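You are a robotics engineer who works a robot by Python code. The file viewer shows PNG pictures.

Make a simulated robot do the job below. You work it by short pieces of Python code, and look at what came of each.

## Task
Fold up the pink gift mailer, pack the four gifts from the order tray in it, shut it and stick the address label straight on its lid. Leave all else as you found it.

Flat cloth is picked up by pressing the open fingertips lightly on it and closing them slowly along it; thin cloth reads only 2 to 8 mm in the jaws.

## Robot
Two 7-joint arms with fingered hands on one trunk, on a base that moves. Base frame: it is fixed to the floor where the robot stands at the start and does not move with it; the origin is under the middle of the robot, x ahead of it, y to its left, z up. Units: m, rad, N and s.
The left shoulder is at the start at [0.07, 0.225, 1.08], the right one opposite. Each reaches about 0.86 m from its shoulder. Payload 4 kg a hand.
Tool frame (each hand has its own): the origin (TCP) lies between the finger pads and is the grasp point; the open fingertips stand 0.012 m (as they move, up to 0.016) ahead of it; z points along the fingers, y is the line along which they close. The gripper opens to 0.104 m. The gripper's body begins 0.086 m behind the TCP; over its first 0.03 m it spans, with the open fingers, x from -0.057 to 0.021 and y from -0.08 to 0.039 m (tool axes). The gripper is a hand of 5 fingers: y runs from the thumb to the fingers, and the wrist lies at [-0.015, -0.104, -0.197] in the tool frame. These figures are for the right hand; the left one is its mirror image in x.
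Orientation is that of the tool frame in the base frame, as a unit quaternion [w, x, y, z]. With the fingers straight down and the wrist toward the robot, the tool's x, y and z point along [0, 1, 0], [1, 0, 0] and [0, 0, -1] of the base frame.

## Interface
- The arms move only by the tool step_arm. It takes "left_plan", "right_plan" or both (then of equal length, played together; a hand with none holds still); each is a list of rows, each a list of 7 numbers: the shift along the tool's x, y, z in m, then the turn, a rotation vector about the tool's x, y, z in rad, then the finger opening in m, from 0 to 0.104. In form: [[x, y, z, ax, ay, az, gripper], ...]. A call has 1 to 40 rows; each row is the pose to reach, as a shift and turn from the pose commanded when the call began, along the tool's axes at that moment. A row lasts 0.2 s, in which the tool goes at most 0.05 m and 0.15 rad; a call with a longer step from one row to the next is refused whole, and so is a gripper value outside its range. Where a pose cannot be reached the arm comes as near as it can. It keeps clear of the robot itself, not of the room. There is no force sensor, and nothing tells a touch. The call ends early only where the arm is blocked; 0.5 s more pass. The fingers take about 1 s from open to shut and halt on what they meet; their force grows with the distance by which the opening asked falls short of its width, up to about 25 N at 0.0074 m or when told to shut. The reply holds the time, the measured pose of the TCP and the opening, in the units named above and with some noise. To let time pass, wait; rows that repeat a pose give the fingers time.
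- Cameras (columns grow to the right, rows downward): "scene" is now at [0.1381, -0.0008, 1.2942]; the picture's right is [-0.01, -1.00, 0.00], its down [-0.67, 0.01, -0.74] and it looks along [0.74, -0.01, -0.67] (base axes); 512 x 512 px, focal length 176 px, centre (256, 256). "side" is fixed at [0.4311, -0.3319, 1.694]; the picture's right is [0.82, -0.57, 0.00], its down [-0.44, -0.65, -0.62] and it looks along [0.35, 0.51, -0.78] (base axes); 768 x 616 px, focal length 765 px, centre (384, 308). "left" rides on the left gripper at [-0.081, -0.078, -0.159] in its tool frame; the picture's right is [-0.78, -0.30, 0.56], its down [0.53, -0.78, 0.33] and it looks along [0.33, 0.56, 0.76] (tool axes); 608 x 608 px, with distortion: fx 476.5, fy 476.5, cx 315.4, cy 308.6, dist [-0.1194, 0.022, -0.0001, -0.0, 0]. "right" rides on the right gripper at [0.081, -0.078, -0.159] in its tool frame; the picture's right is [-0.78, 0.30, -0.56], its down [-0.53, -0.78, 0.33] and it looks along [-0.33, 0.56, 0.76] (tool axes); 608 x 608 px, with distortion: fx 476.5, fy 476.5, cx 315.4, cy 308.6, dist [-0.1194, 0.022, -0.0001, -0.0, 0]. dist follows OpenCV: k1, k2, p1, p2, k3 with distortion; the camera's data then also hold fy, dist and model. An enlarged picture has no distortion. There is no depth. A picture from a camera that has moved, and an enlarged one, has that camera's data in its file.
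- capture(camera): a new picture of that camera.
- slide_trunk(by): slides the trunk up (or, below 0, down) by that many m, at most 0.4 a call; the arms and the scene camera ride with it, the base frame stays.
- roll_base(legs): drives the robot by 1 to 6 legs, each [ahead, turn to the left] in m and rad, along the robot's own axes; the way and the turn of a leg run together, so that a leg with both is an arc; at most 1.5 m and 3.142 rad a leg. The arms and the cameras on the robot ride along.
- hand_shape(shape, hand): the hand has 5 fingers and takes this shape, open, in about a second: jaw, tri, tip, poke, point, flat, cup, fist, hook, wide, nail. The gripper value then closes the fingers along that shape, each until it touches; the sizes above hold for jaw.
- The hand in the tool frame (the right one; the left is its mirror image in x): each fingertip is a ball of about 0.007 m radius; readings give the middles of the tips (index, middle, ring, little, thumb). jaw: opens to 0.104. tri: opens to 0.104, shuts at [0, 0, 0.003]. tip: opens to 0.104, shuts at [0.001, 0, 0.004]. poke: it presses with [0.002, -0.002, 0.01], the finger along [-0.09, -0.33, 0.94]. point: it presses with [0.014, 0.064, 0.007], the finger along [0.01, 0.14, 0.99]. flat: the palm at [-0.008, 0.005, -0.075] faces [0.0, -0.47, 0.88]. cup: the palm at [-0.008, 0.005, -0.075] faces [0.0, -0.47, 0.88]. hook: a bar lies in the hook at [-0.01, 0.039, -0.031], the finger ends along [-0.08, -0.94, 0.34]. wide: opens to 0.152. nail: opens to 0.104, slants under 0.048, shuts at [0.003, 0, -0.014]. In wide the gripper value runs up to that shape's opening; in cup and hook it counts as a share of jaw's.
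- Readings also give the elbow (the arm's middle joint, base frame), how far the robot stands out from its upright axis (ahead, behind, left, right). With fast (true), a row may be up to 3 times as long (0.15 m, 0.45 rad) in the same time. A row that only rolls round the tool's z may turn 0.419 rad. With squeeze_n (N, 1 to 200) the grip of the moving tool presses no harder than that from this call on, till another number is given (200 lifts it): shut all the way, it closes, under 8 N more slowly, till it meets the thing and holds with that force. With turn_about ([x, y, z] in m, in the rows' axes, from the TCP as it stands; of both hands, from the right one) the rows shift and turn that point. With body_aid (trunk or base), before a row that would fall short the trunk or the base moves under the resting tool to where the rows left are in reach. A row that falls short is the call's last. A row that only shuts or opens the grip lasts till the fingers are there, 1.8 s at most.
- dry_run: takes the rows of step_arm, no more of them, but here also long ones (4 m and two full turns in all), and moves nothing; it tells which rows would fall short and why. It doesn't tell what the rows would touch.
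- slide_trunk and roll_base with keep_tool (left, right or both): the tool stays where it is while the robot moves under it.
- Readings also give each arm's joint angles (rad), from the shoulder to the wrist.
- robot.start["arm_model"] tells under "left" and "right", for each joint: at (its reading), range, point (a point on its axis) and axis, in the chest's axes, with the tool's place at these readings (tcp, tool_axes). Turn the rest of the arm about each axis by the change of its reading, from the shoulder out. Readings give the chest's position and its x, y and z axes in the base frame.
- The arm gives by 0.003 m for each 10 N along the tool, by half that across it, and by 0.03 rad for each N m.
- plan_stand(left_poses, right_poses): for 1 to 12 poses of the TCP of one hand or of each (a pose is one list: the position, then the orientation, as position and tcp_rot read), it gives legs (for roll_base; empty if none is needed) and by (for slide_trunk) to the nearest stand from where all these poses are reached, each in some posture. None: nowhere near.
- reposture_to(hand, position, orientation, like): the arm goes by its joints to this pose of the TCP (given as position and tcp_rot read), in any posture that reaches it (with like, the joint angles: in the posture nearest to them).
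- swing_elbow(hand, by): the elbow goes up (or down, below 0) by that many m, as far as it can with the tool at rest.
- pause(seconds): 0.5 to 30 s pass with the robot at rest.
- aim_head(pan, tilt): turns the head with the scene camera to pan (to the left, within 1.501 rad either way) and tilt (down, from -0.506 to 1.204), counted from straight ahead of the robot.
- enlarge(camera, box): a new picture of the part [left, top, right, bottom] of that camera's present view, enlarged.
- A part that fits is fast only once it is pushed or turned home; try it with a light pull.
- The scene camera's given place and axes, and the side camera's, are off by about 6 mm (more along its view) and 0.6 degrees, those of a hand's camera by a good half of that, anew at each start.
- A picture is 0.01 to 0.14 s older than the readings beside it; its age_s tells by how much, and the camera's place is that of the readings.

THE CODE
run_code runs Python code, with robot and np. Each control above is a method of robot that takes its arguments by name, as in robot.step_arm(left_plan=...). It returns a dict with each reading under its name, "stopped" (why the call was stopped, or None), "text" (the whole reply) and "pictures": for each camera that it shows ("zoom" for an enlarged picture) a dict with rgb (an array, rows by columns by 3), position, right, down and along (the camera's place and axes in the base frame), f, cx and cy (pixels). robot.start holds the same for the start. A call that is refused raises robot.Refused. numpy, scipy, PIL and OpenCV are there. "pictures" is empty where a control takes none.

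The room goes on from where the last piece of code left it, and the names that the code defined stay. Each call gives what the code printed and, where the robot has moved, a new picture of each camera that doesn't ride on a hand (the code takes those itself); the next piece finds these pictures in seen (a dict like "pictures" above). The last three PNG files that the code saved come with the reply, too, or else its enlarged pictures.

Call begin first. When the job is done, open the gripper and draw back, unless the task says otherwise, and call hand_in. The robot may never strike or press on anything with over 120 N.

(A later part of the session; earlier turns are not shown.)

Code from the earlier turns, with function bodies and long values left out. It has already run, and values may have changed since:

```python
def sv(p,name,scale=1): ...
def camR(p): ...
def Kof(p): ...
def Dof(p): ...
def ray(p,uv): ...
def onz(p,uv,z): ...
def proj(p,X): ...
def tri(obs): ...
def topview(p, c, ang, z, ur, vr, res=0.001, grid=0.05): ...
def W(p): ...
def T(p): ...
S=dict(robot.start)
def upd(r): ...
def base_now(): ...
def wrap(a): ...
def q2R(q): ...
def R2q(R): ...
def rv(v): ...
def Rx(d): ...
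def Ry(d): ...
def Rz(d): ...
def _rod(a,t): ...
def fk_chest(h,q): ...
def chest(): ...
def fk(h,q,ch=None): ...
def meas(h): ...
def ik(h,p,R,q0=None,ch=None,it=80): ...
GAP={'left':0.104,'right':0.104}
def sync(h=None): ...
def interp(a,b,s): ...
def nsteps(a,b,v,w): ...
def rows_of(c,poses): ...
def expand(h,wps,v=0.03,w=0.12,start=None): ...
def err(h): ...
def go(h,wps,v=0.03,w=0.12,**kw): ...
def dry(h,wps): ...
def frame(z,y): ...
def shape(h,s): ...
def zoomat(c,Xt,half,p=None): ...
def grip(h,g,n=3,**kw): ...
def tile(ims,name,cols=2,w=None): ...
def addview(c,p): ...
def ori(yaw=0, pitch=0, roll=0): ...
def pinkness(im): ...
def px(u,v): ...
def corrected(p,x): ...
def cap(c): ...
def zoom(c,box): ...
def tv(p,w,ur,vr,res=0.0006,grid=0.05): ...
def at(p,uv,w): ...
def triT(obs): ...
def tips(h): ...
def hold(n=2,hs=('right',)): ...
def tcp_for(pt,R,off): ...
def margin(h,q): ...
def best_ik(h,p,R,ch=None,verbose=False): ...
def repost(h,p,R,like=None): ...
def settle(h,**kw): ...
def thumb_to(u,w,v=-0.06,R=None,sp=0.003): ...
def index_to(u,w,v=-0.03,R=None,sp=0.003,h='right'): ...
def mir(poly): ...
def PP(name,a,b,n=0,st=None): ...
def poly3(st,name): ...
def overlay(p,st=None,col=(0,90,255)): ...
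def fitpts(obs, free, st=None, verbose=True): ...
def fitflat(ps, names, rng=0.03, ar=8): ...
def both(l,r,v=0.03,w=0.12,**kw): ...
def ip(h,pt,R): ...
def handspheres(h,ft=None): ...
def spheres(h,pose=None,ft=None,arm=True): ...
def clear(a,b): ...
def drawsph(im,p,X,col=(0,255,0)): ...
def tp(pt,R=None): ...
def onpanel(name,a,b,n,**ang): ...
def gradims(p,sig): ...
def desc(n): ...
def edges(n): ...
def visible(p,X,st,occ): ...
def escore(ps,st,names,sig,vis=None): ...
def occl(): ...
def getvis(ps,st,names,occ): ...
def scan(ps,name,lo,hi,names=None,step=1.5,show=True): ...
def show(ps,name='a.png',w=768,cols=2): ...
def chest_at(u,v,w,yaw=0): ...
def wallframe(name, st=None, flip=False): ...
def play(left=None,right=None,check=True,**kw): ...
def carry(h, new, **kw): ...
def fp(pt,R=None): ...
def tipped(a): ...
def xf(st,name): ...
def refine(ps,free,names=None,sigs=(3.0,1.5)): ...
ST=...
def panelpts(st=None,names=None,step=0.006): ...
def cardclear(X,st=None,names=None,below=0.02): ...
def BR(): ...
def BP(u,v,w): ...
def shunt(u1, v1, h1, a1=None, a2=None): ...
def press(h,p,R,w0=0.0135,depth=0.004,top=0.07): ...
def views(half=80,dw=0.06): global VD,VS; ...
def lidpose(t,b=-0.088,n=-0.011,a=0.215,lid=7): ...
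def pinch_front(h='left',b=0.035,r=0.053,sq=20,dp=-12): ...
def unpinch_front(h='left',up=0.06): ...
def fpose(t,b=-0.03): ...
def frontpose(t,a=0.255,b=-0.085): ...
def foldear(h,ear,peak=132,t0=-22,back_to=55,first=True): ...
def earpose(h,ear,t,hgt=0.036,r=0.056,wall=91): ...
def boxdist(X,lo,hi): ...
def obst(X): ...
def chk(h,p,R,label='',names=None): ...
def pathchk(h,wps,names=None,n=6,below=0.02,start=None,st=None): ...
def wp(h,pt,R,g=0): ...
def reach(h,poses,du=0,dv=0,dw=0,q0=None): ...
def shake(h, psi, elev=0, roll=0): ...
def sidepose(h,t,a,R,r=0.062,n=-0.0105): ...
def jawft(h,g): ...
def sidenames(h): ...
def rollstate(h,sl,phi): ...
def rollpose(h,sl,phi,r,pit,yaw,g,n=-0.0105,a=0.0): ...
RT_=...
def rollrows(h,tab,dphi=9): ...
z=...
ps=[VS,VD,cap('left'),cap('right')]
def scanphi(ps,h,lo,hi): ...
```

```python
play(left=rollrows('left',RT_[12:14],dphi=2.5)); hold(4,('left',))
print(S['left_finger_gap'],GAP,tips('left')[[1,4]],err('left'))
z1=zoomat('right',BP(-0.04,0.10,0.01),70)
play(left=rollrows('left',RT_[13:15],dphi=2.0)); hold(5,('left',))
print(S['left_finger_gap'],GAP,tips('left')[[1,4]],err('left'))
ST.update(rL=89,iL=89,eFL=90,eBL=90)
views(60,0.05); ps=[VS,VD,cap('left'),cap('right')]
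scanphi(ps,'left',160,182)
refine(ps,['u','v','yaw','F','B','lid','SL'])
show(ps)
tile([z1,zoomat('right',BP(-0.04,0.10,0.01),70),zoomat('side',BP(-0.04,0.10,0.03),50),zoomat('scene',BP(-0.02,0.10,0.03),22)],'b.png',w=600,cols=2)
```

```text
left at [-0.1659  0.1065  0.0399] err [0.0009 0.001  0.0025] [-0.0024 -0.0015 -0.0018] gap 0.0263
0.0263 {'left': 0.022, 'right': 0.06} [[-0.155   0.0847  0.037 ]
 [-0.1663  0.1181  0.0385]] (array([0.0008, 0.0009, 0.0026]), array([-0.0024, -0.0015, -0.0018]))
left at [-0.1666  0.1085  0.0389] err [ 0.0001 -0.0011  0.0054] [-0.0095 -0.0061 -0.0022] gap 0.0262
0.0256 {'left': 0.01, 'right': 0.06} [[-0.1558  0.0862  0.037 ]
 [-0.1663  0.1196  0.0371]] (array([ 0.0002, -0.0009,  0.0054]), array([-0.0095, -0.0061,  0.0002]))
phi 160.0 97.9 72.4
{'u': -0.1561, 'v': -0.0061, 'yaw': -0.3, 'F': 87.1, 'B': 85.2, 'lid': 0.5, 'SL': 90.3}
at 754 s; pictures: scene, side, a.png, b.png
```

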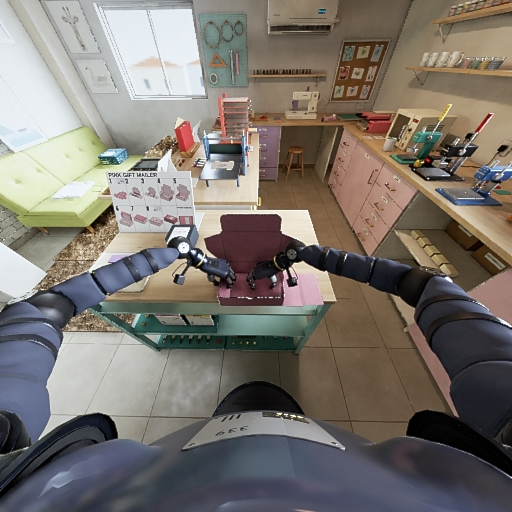

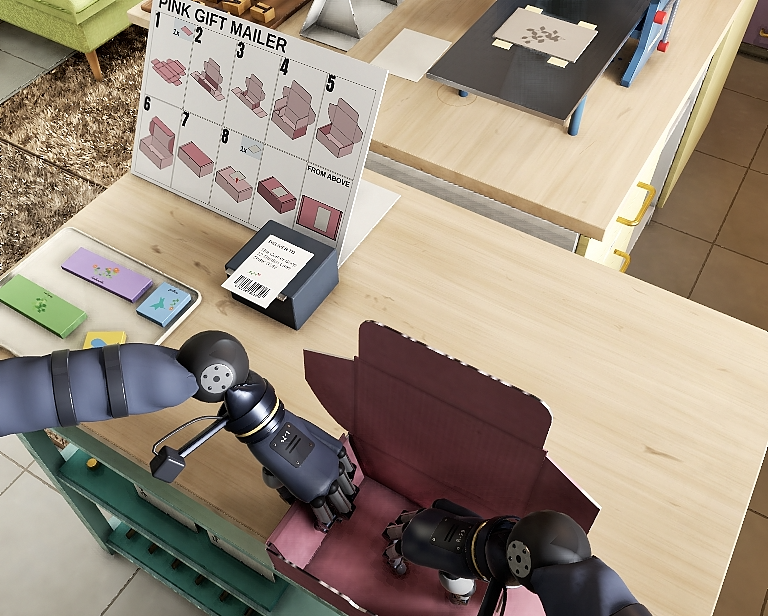

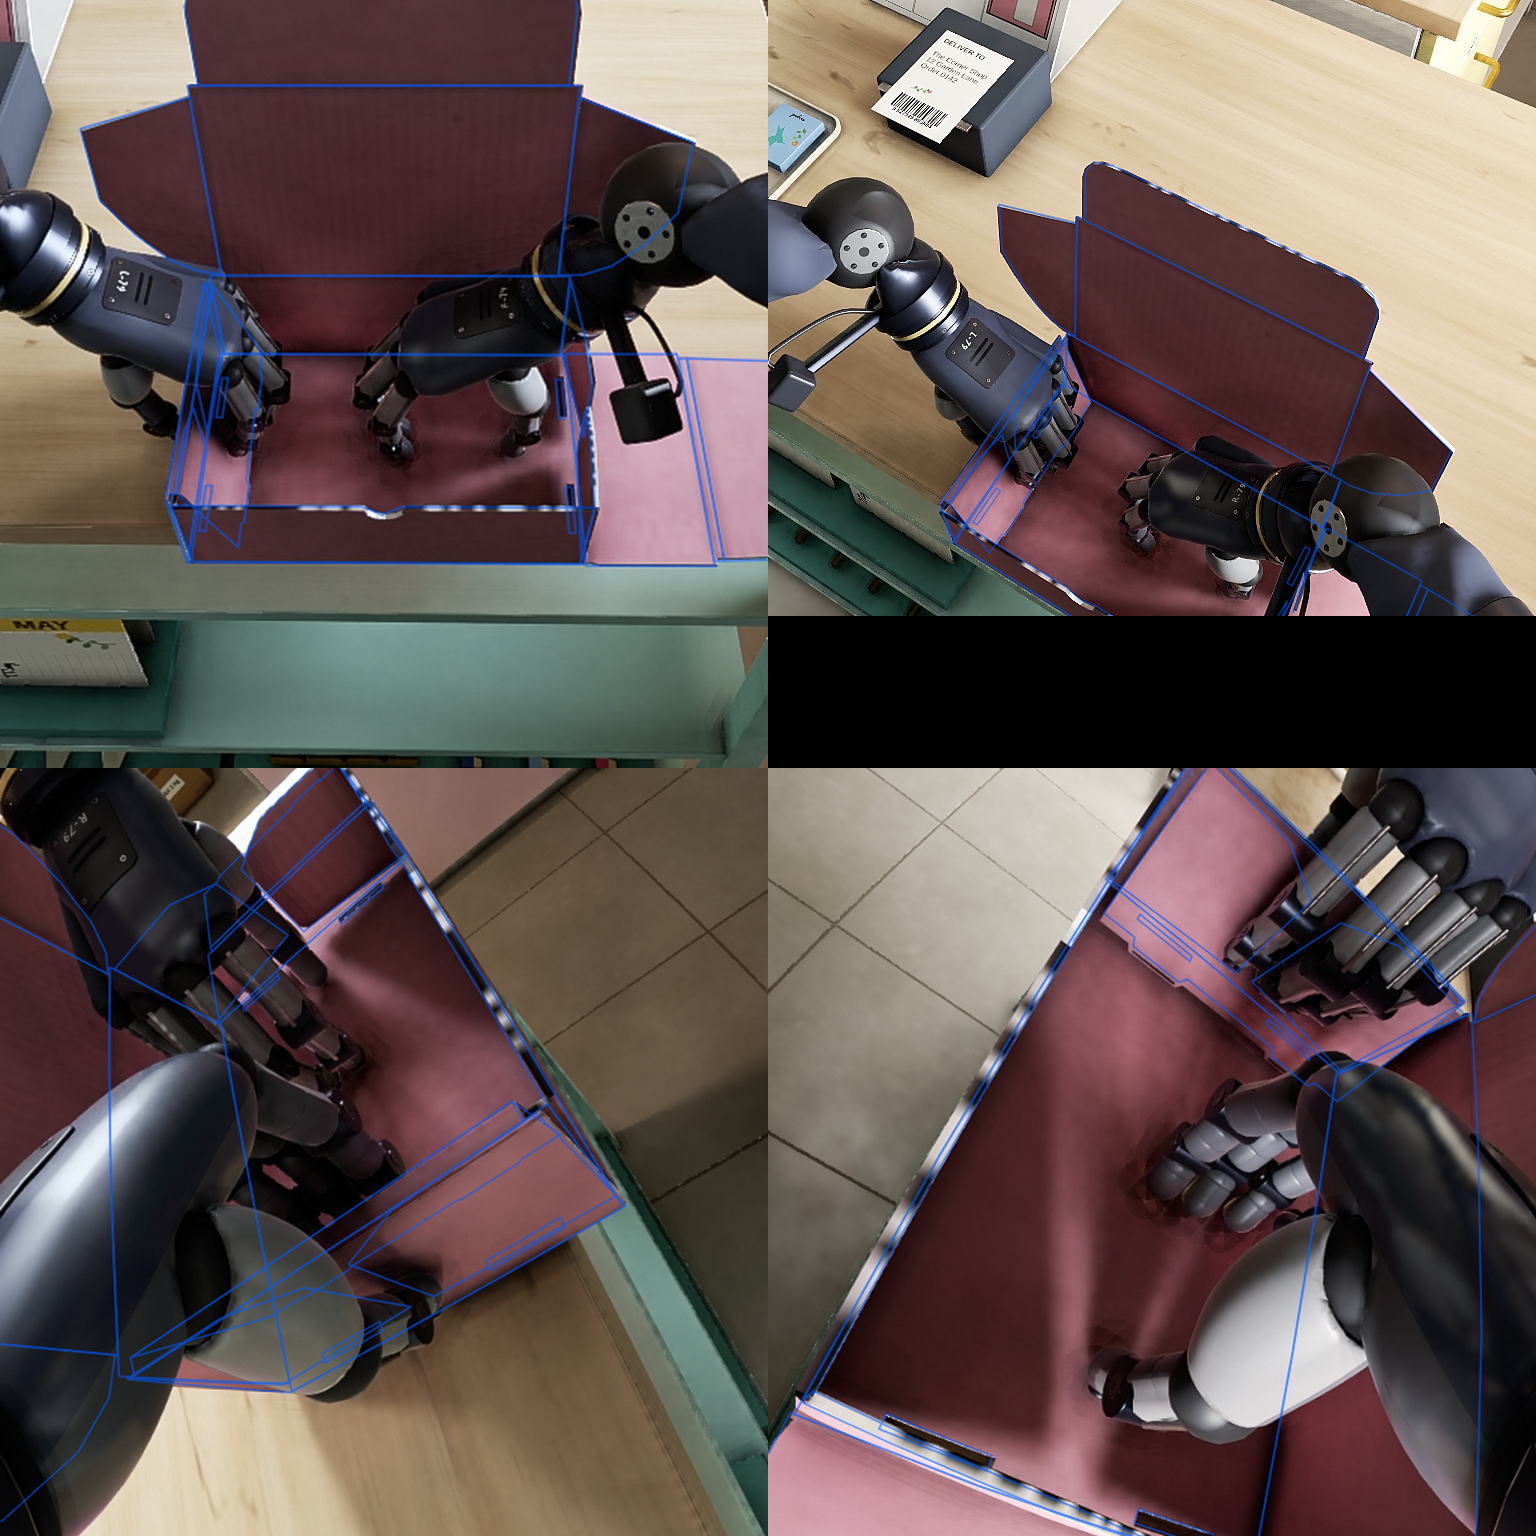

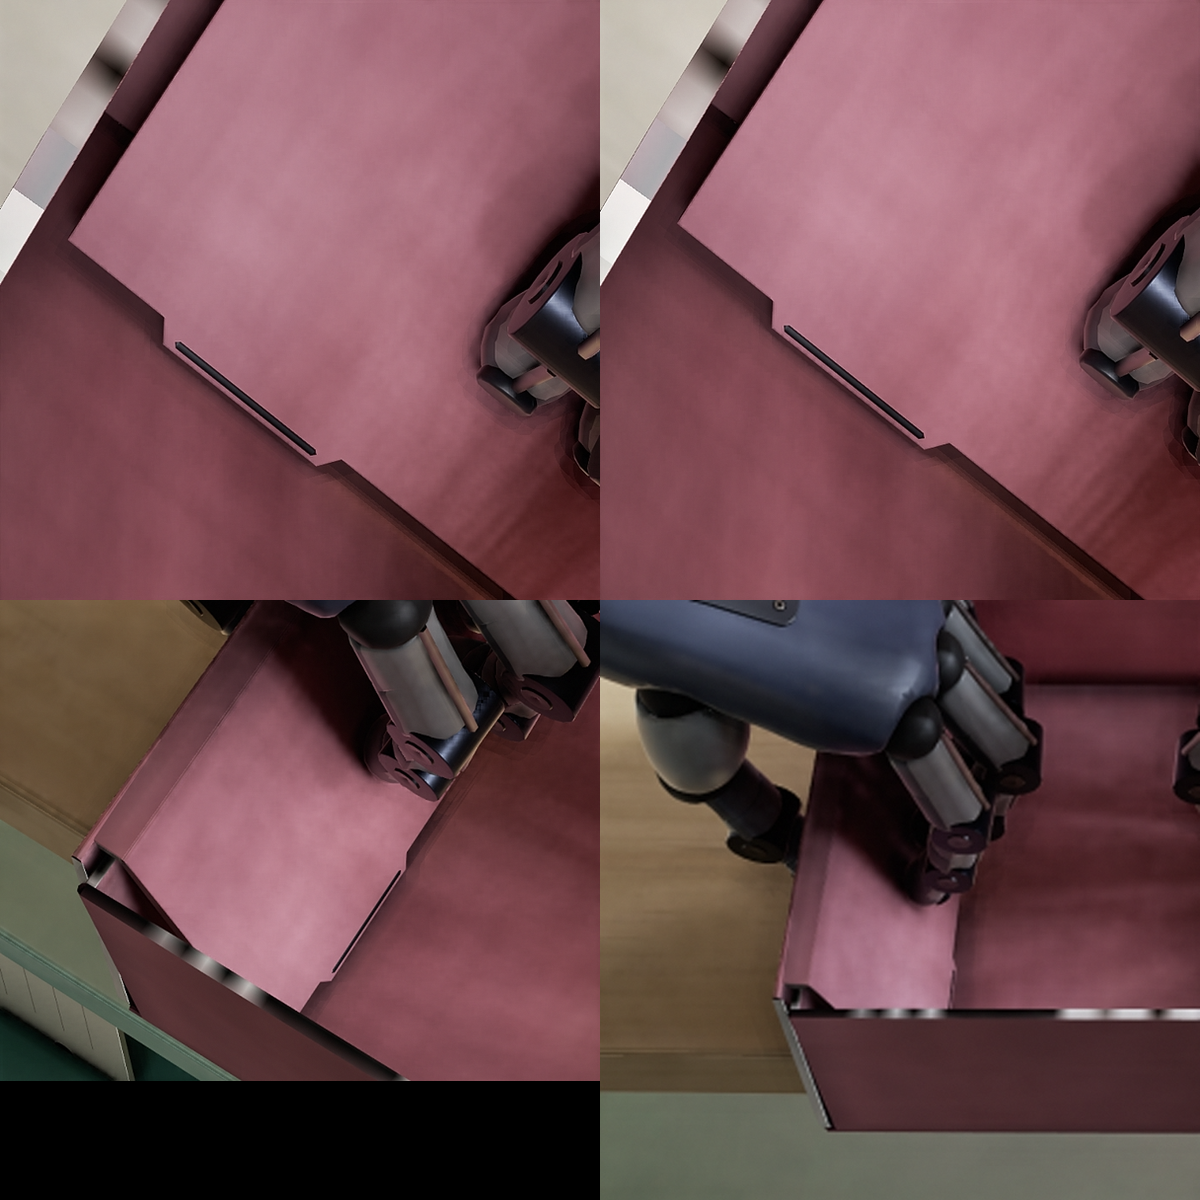

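```python
zr=zoomat('right',BP(-0.04,0.10,0.01),70); zs=zoomat('side',BP(-0.04,0.10,0.03),50); zl=zoomat('left',BP(-0.07,0.11,0.07),60); zr2=zoomat('right',BP(-0.07,0.11,0.075),50)
print(zr['rgb'].shape,zs['rgb'].shape)
kr=zr['rgb'].shape[1]/600; ks=zs['rgb'].shape[1]/600
for a,b in [((173,327),(318,382)),((328,448),(406,268))]:
    X=triT([(zr,np.array(a)*kr),(zs,np.array(b)*ks)]); print(X)
tile([zl,zr2,overlay(zr),overlay(zs)],'a.png',w=768,cols=2)
print(ST)
```

```text
(608, 608, 3) (616, 768, 3)
(array([-0.2089,  0.0835,  0.0025]), [0.0004, 0.0004])
(array([-0.1827,  0.0805,  0.0055]), [0.0001, 0.0001])
{'F': 87.05126255558325, 'B': 85.21154176444323, 'lid': 0.4746432058393685, 'tuck': 0.40119189379629927, 'eFL': 90, 'eBL': 90, 'SL': 90.3434552363839, 'rL': 80.0, 'iL': 80.0, 'fL': 0.0, 'eFR': 87.5320894829854, 'eBR': 83.57355625980861, 'SR': 0.0, 'rR': 0.0, 'iR': 0.0, 'fR': 10.280607989679954, 'u': -0.1561135127301896, 'v': -0.006058995915043212, 'yaw': -0.28601631427896484, 'pitch': 0, 'roll': 0, 'w': 0}
at 754 s; pictures: a.png
```

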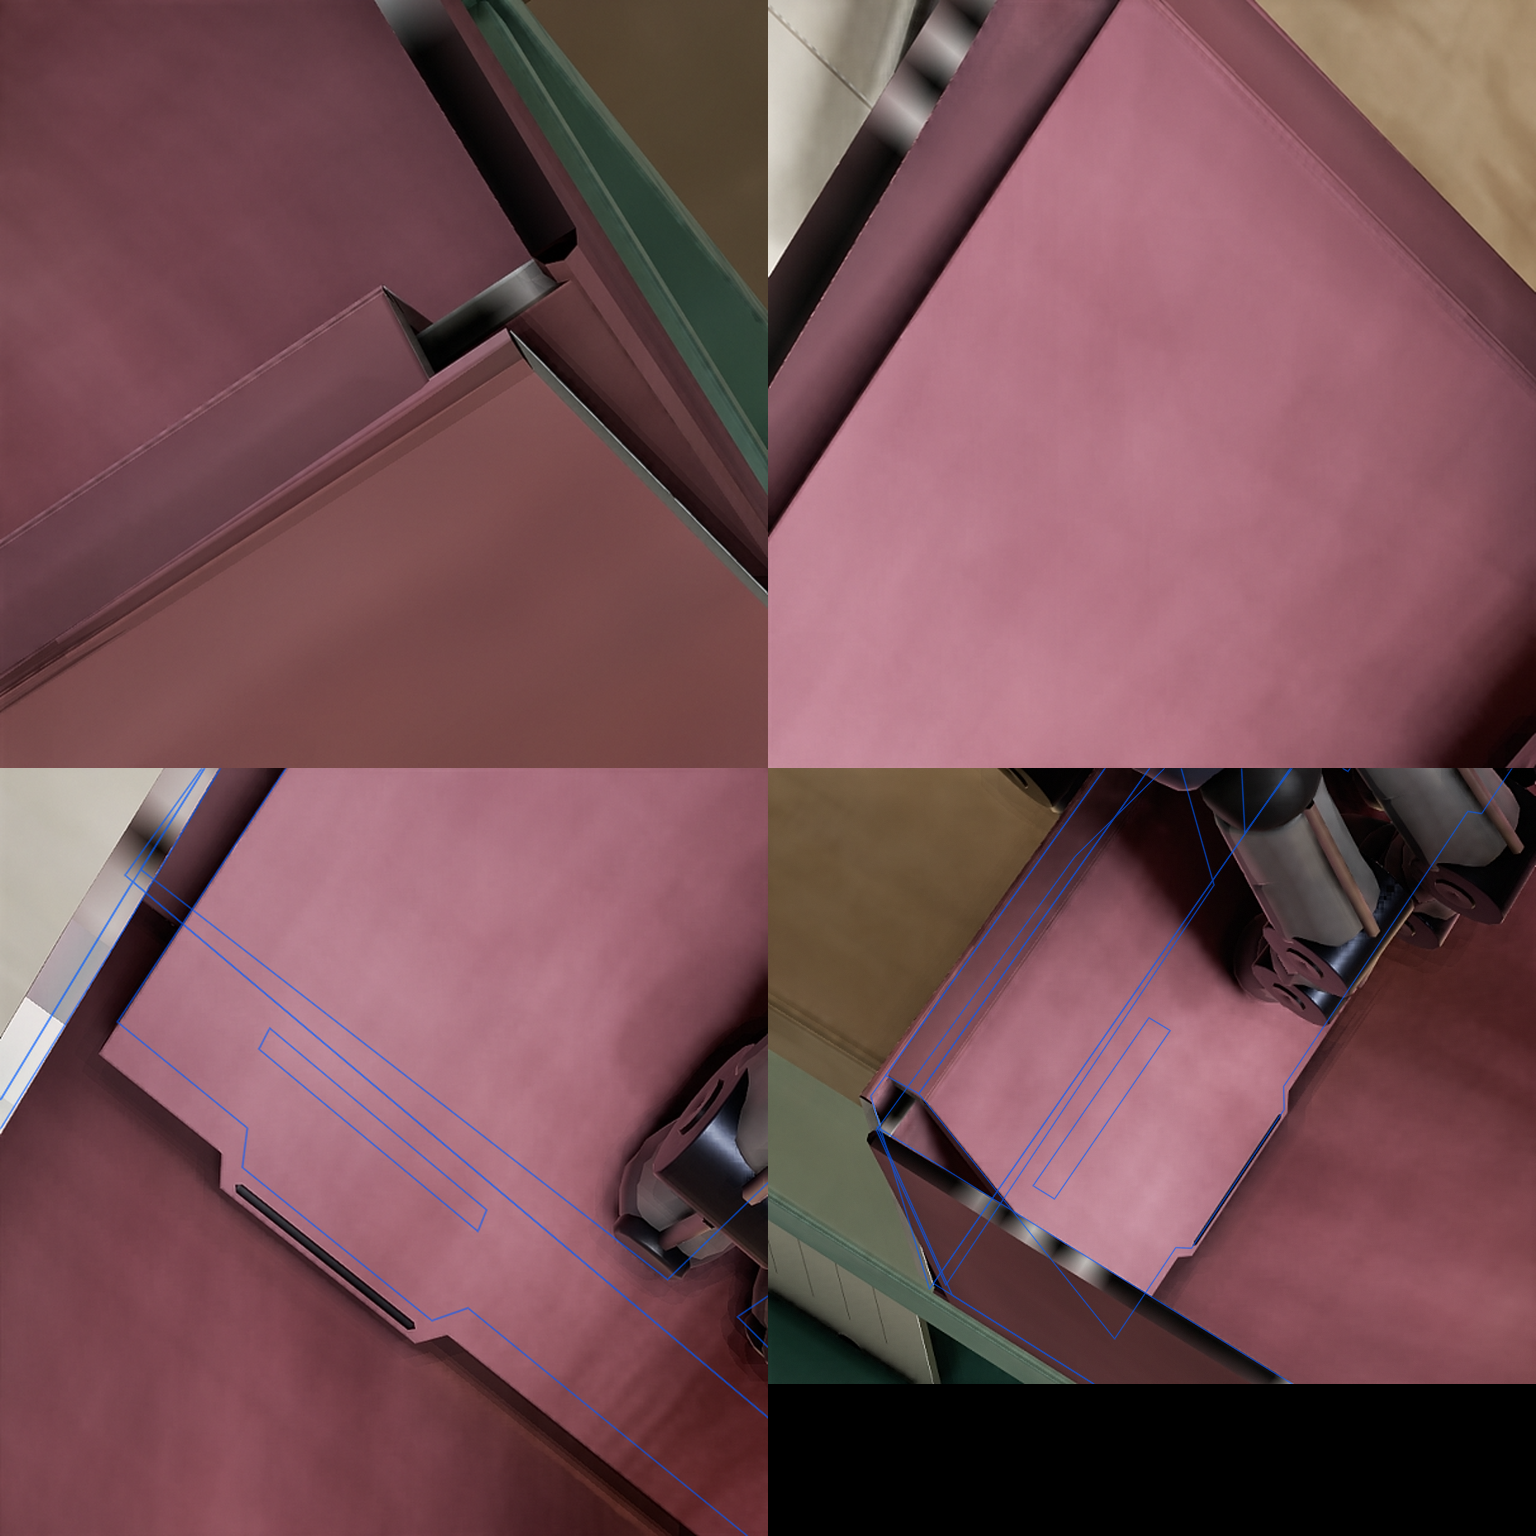

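```python
def rimlook(h='left'):
    sg=1 if h=='left' else -1; o='right' if h=='left' else 'left'
    return [zoomat(h,BP(-0.072,sg*0.112,0.075),30),zoomat('side',BP(-0.072,sg*0.112,0.075),18),zoomat('scene',BP(-0.072,sg*0.112,0.075),9),zoomat(o,BP(-0.04,sg*0.10,0.01),70)]
A1=rimlook()
p,R=meas('left'); sync('left')
play(left=[(p,R,0.027),(p,R,0.03),(p+[0,-0.002,0],R,0.034)]+[(p+[0,-0.003,0],R,0.036)]*4)
A2=rimlook()
tile(A1+A2,'a.png',w=500,cols=4)
```

```text
left at [-0.1661  0.1057  0.0321] err [ 0.0004  0.0001 -0.0068] [ 0.0076  0.0065 -0.    ] gap 0.0358
at 756 s; pictures: scene, side, a.png
```

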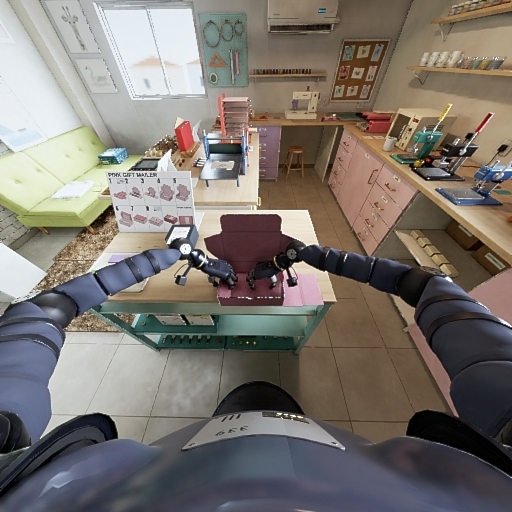

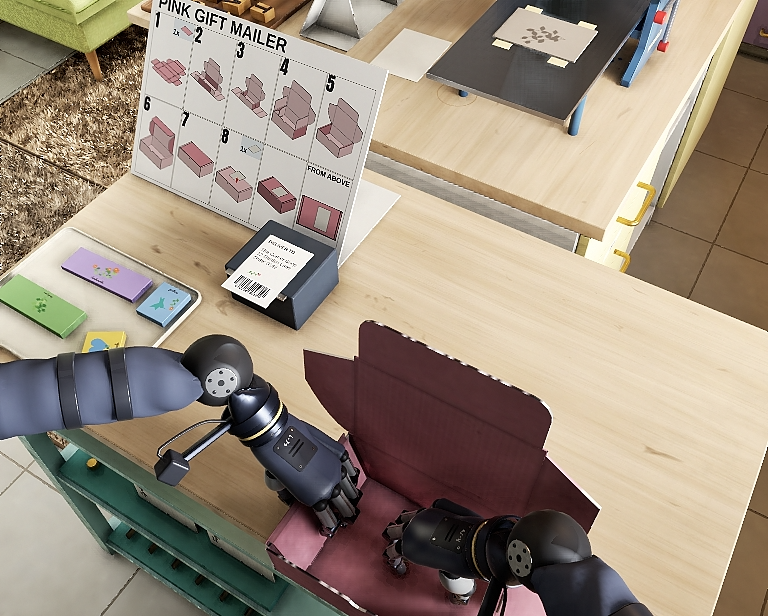

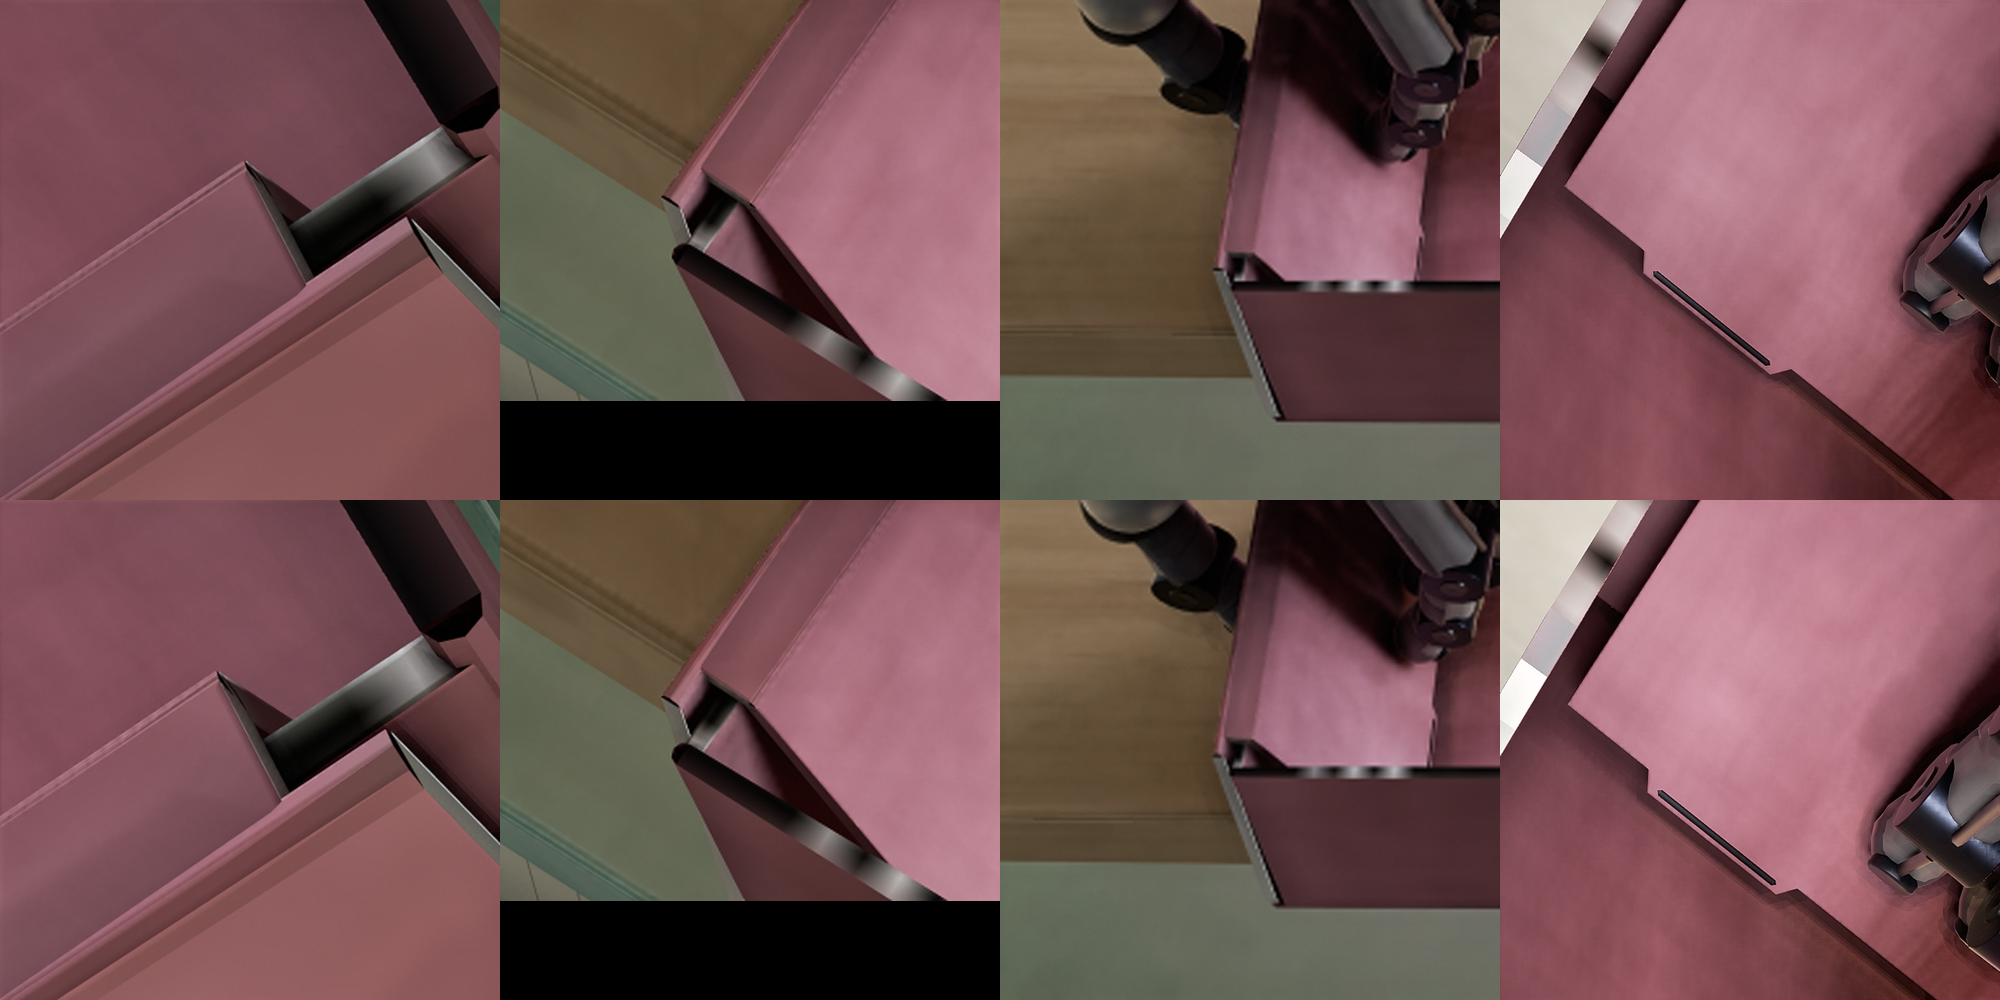

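```python
sync('left')
kl=608/500; ks=768/500
for nm,a,b in [('rim inner',(218,173),(252,204)),('SL top',(388,231),(163,198)),('rim outer',(283,303),(205,173))]:
    X,e=triT([(A2[0],np.array(a)*kl),(A2[1],np.array(b)*ks)]); print(nm,np.round(X-BP(0,0,0),4),e)
print(meas('left')[0],tips('left'))
```

```text
rim inner [-0.0726  0.1112  0.0785] [0.0002, 0.0002]
SL top [-0.0771  0.1186  0.0808] [0.0004, 0.0004]
rim outer [-0.0725  0.1173  0.0787] [0.0002, 0.0002]
[-0.1661  0.1057  0.0321] [[-0.1721  0.0781  0.0281]
 [-0.155   0.0785  0.0294]
 [-0.1379  0.0803  0.0315]
 [-0.1232  0.0806  0.0443]
 [-0.1669  0.1222  0.0304]]
at 756 s; pictures: none, as the robot has not moved
```

```python
def clamppose(h,g,pit,wt,bt=0.1268,a=-0.011):
    sg=1 if h=='left' else -1; R=BR()@ori(-sg*90,pit)
    return (tcp_for(BP(a,sg*bt,0)*[1,1,0]+[0,0,wt],R,jawft(h,g)[4]),R,g)
for wt in (0.023,0.027):
  for g,pit,phi in ((0.04,-4,155),(0.03,-2,163),(0.02,0,172),(0.01,2,180)):
    P=clamppose('left',g,pit,wt); X=spheres('left',P,ft=jawft('left',g),arm=False)
    s=dict(ST); s.update(SL=90,rL=90,iL=phi-90)
    print(wt,g,np.round(P[0]+P[1]@jawft('left',g)[1]-BP(0,0,0)*[1,1,0],4),cardclear(X,s,['SL','rL','iL','floor'],below=0.01))
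```

```text
0.023 0.04 [0.0004 0.0719 0.0182] {'SL': (-0.001, 75), 'rL': (0.003, 68), 'iL': (0.001, 26), 'floor': (0.008, 10)}
0.023 0.03 [0.0004 0.0818 0.0204] {'SL': (-0.001, 75), 'rL': (0.007, 67), 'iL': (0.002, 26)}
0.023 0.02 [0.0005 0.0917 0.022 ] {'SL': (-0.001, 75), 'rL': (0.008, 51), 'iL': (0.002, 26)}
0.023 0.01 [0.0005 0.1017 0.0229] {'SL': (-0.001, 75), 'rL': (-0.001, 52), 'iL': (-0.003, 52)}
0.027 0.04 [0.0004 0.0719 0.0222] {'SL': (-0.001, 75), 'rL': (0.004, 68), 'iL': (0.003, 26)}
0.027 0.03 [0.0004 0.0818 0.0244] {'SL': (-0.001, 75), 'rL': (0.009, 68), 'iL': (0.003, 26)}
0.027 0.02 [0.0005 0.0917 0.026 ] {'SL': (-0.001, 75), 'rL': (0.008, 52), 'iL': (0.003, 26)}
0.027 0.01 [0.0005 0.1017 0.0269] {'SL': (-0.001, 75), 'rL': (-0.001, 52), 'iL': (-0.002, 52)}
at 756 s; pictures: none, as the robot has not moved
```

```python
go('left',[clamppose('left',0.046,-7,0.027,bt=0.128)],v=0.004,w=0.04); settle('left'); hold(2,('left',))
print(tips('left')[[1,4]]-BP(0,0,0)*[1,1,0])
def clamp(h,g0,g1,n,wt=0.027,**kw):
    play(**{h:[clamppose(h,g,np.interp(g,[0.008,0.04],[-2.5,-7]),wt) for g in np.linspace(g0,g1,n)]},**kw)
clamp('left',0.042,0.02,12,squeeze_n=25); hold(3,('left',))
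print(S['left_finger_gap'],tips('left')[[1,4]]-BP(0,0,0)*[1,1,0],err('left'))
A1=rimlook()
clamp('left',0.017,0.004,7); hold(4,('left',))
print(S['left_finger_gap'],tips('left')[[1,4]]-BP(0,0,0)*[1,1,0],err('left'))
A2=rimlook()
tile(A1+A2,'a.png',w=500,cols=4)
```

```text
left at [-0.1669  0.0942  0.0271] err [-0.0002  0.0031  0.0009] [ 0.0023 -0.0024  0.0035] gap 0.0454
left at [-0.1666  0.0907  0.0257] err [ 0.     -0.0004 -0.0005] [0.0015 0.004  0.0035] gap 0.0465
[[ 0.001   0.0672  0.0191]
 [-0.0109  0.1283  0.0261]]
left at [-0.1667  0.1013  0.0273] err [-0.0001 -0.0015 -0.0014] [ 0.002   0.0065 -0.0028] gap 0.0225
0.0226 [[-0.0001  0.0893  0.0229]
 [-0.0101  0.1247  0.0261]] (array([ 0.    , -0.0019, -0.0011]), array([ 0.002 ,  0.0065, -0.0028]))
left at [-0.1669  0.1085  0.0269] err [-0.0004 -0.0024 -0.0027] [ 0.0004  0.0049 -0.0014] gap 0.011
0.0084 [[-0.0013  0.1038  0.0242]
 [-0.0113  0.1229  0.0261]] (array([-0.0009, -0.0026, -0.0022]), array([ 0.0004,  0.005 , -0.0034]))
at 767 s; pictures: scene, side, a.png
```

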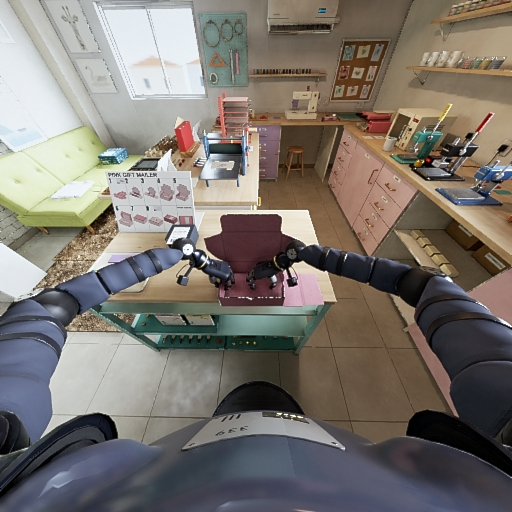

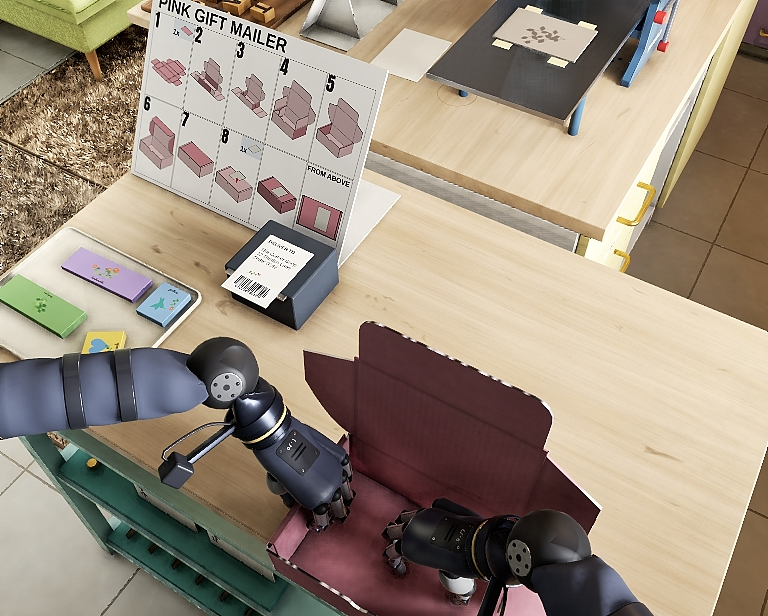

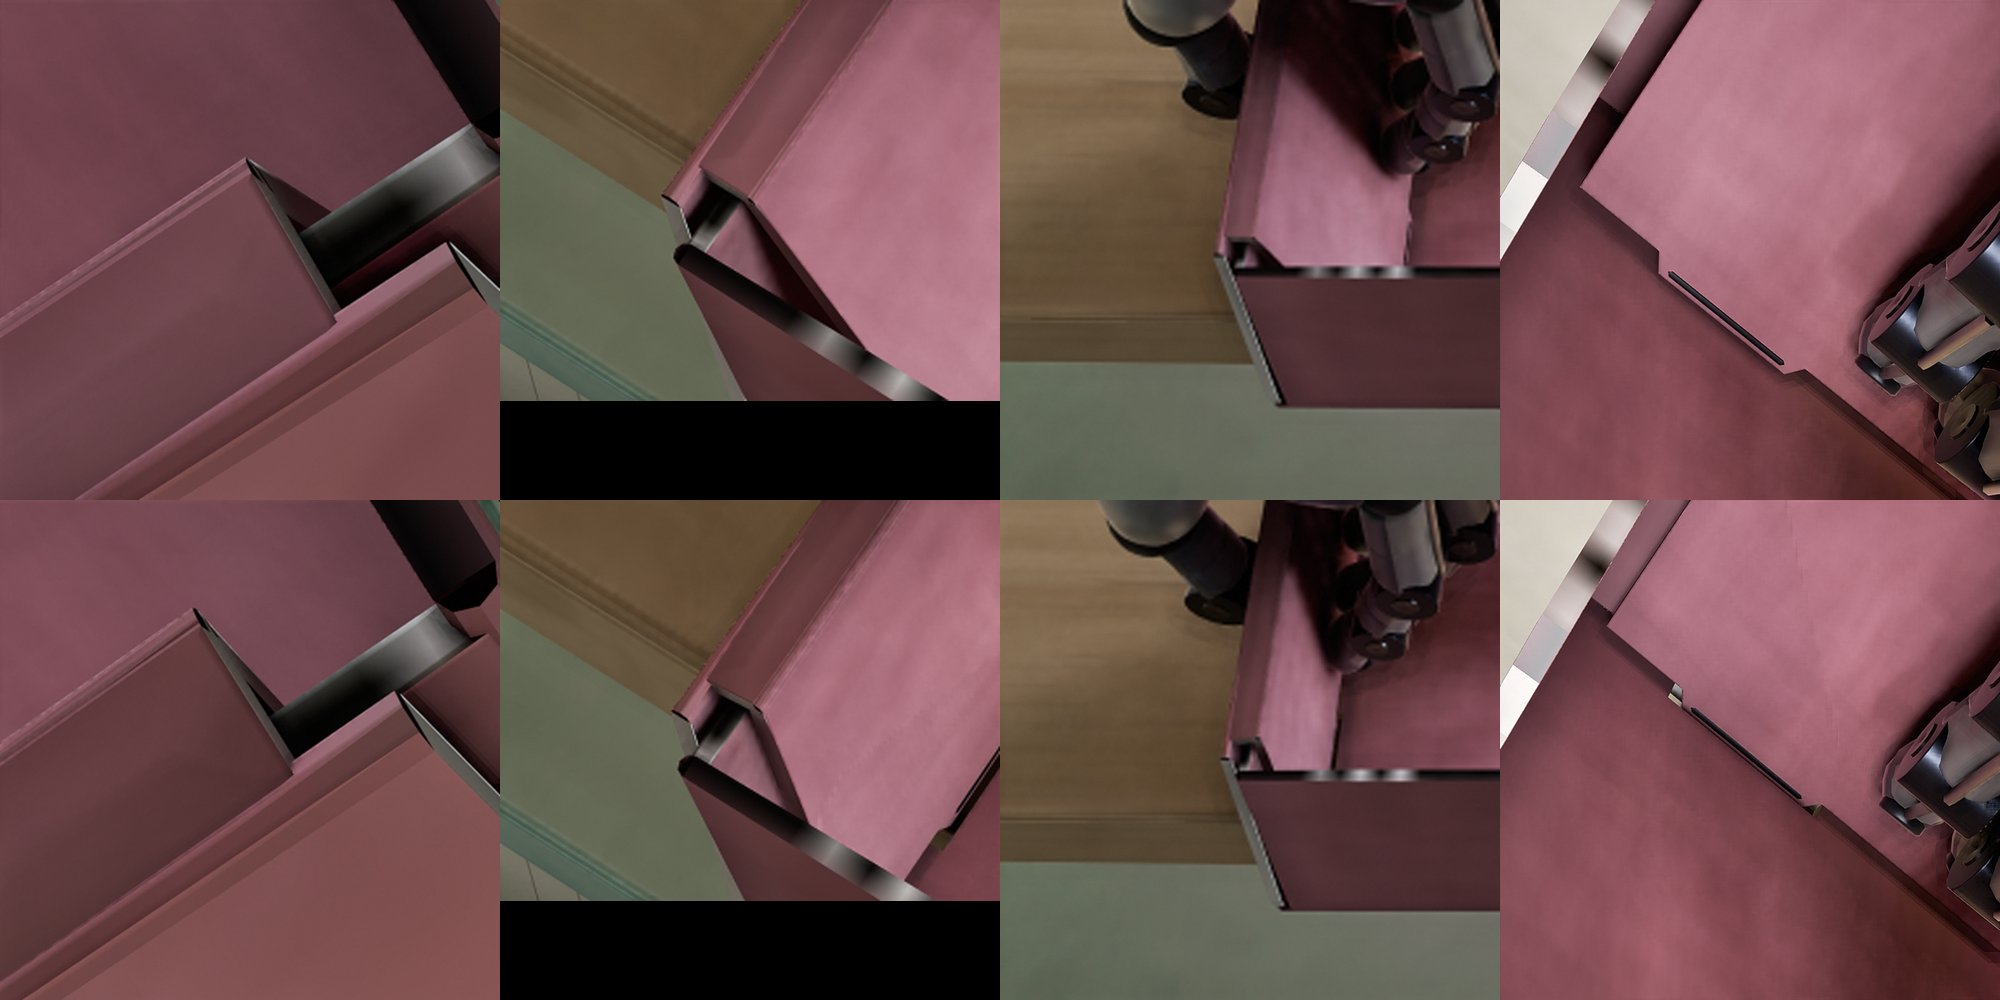

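```python
play(left=[clamppose('left',0.003,p_,w_,bt=0.1225) for p_,w_ in zip(np.linspace(-2.5,-7,8),np.linspace(0.027,0.0215,8))]); hold(3,('left',))
print(S['left_finger_gap'],tips('left')[[1,4]]-BP(0,0,0)*[1,1,0],err('left'))
A1=rimlook()
tile([A2[3],A1[3],A1[1],zoomat('side',BP(0,0.10,0.03),70)],'a.png',w=700,cols=2)
```

```text
left at [-0.1676  0.1064  0.0271] err [-0.001  -0.0005  0.0038] [-0.0052  0.0015  0.0013] gap 0.0074
0.0074 [[-0.0008  0.104   0.0232]
 [-0.0121  0.1239  0.0251]] (array([-0.0011, -0.0006,  0.0038]), array([-0.0071,  0.0019,  0.0014]))
at 769 s; pictures: scene, side, a.png
```

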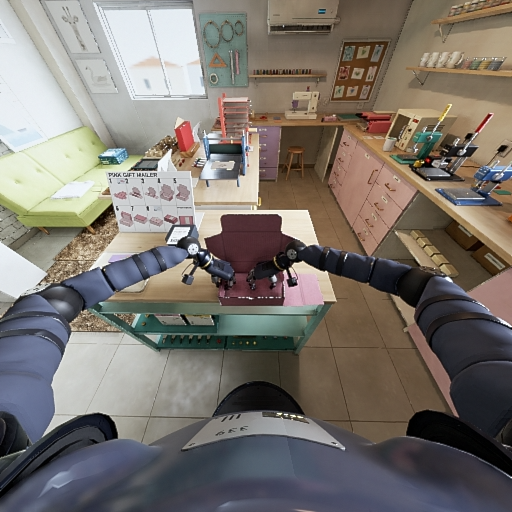

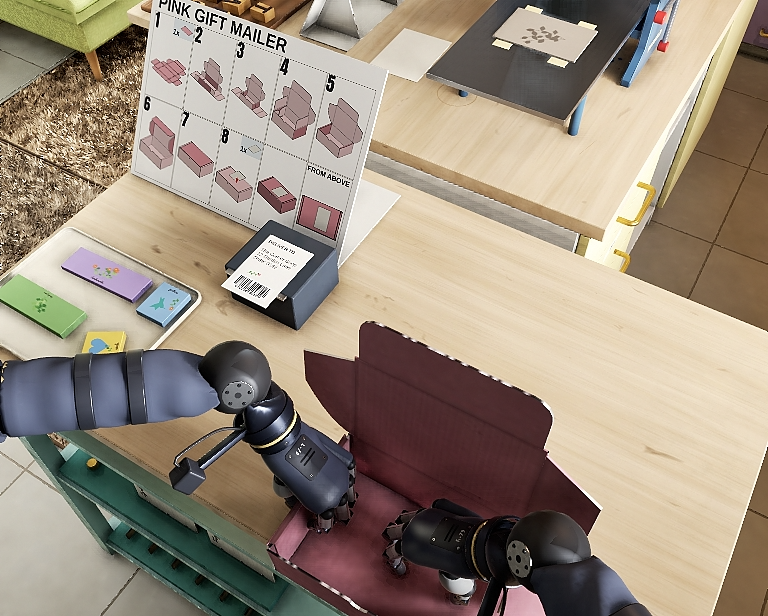

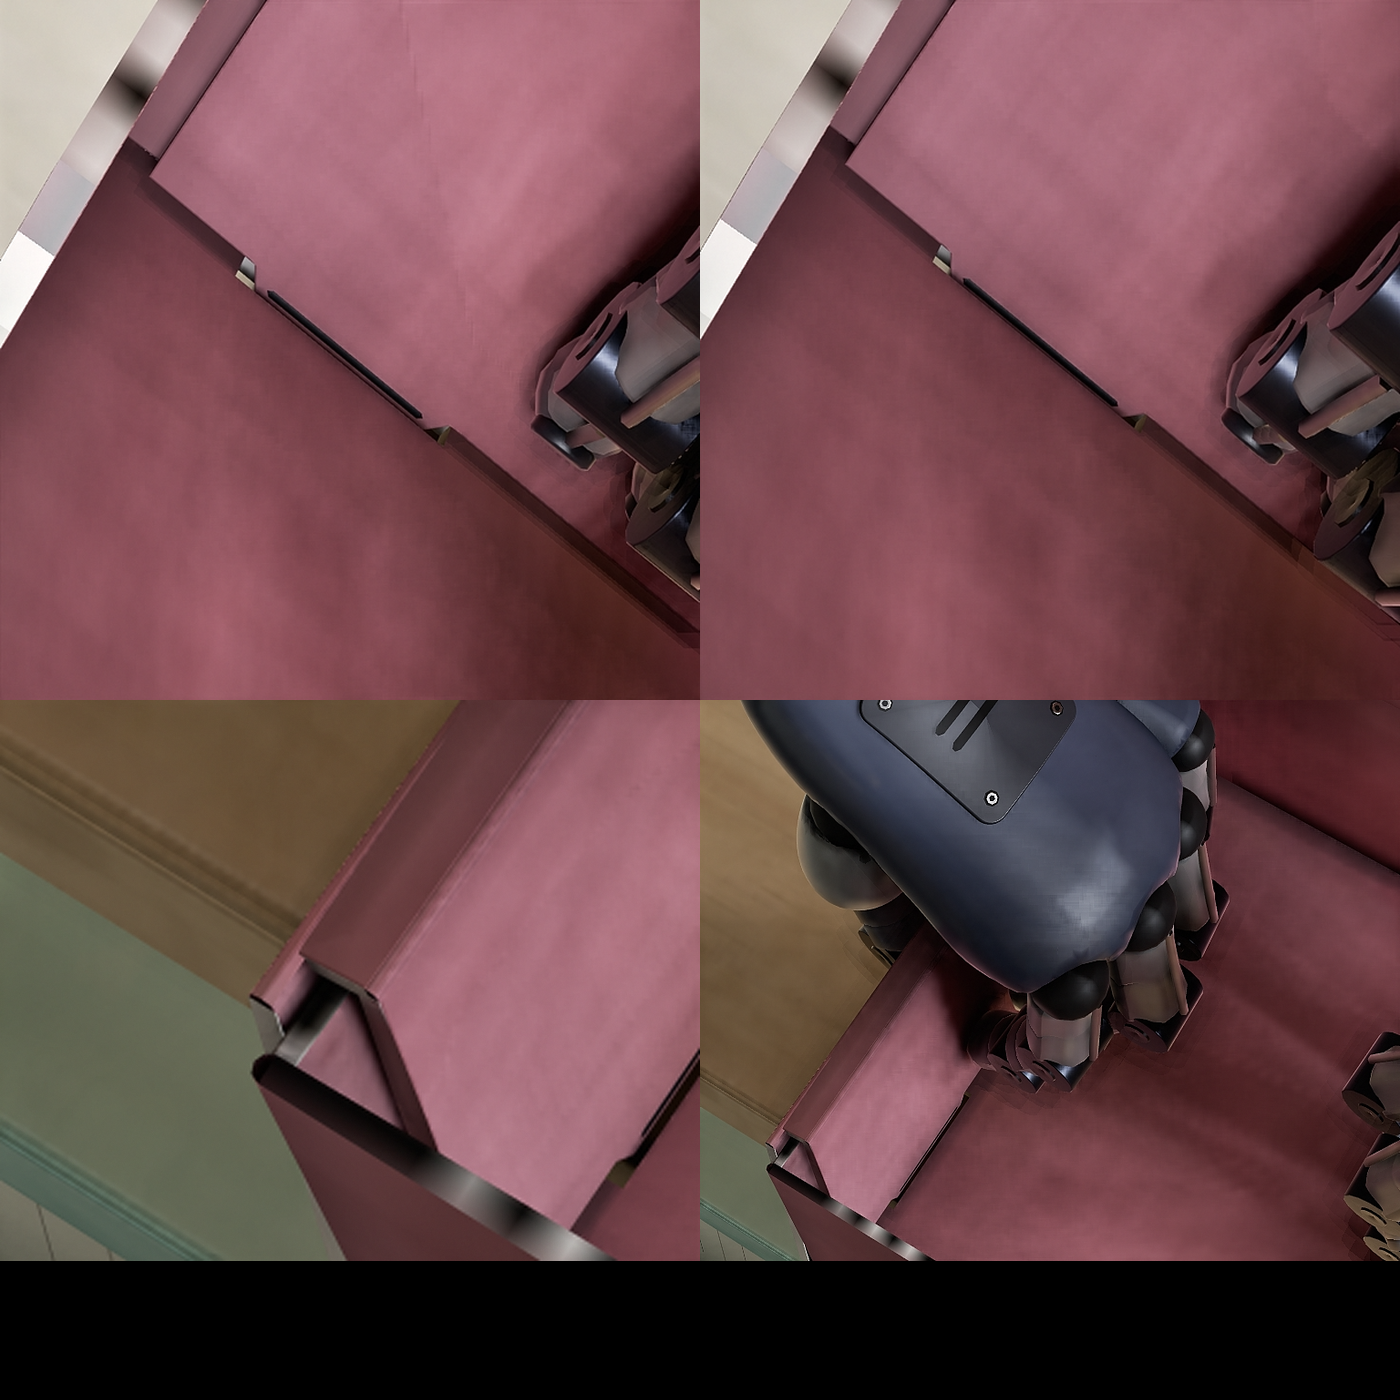

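```python
p,R=clamppose('left',0.003,-7,0.024,bt=0.1225)[:2]
play(left=[(p,R,g) for g in (0.003,0.007,0.011,0.015,0.02,0.026,0.032,0.04,0.04,0.04)])
A1=rimlook()
go('left',[(p+[0,0.002,0.09],R,0.04)],v=0.02)
ST.update(SL=90,rL=90,iL=90,eFL=90,eBL=90)
views(60,0.05); ps=[VS,VD,cap('left'),cap('right')]
refine(ps,['u','v','yaw','F','B','lid','SL'])
show(ps)
tile([A1[3],zoomat('right',BP(0.04,0.11,0.005),60),zoomat('side',BP(0,0.10,0.03),70),zoomat('scene',BP(0,0.11,0.03),22)],'b.png',w=700,cols=2)
```

```text
left at [-0.1668  0.1058  0.0255] err [-0.0003 -0.0011 -0.0003] [-0.0048  0.0034  0.0015] gap 0.0388
left at [-0.1666  0.1087  0.1163] err [-0.0001 -0.0002  0.0005] [-0.0071  0.0019  0.0014] gap 0.0388
{'u': -0.1558, 'v': -0.0069, 'yaw': 0.0, 'F': 86.4, 'B': 85.3, 'lid': 0.5, 'SL': 90.6}
at 774 s; pictures: scene, side, a.png, b.png
```

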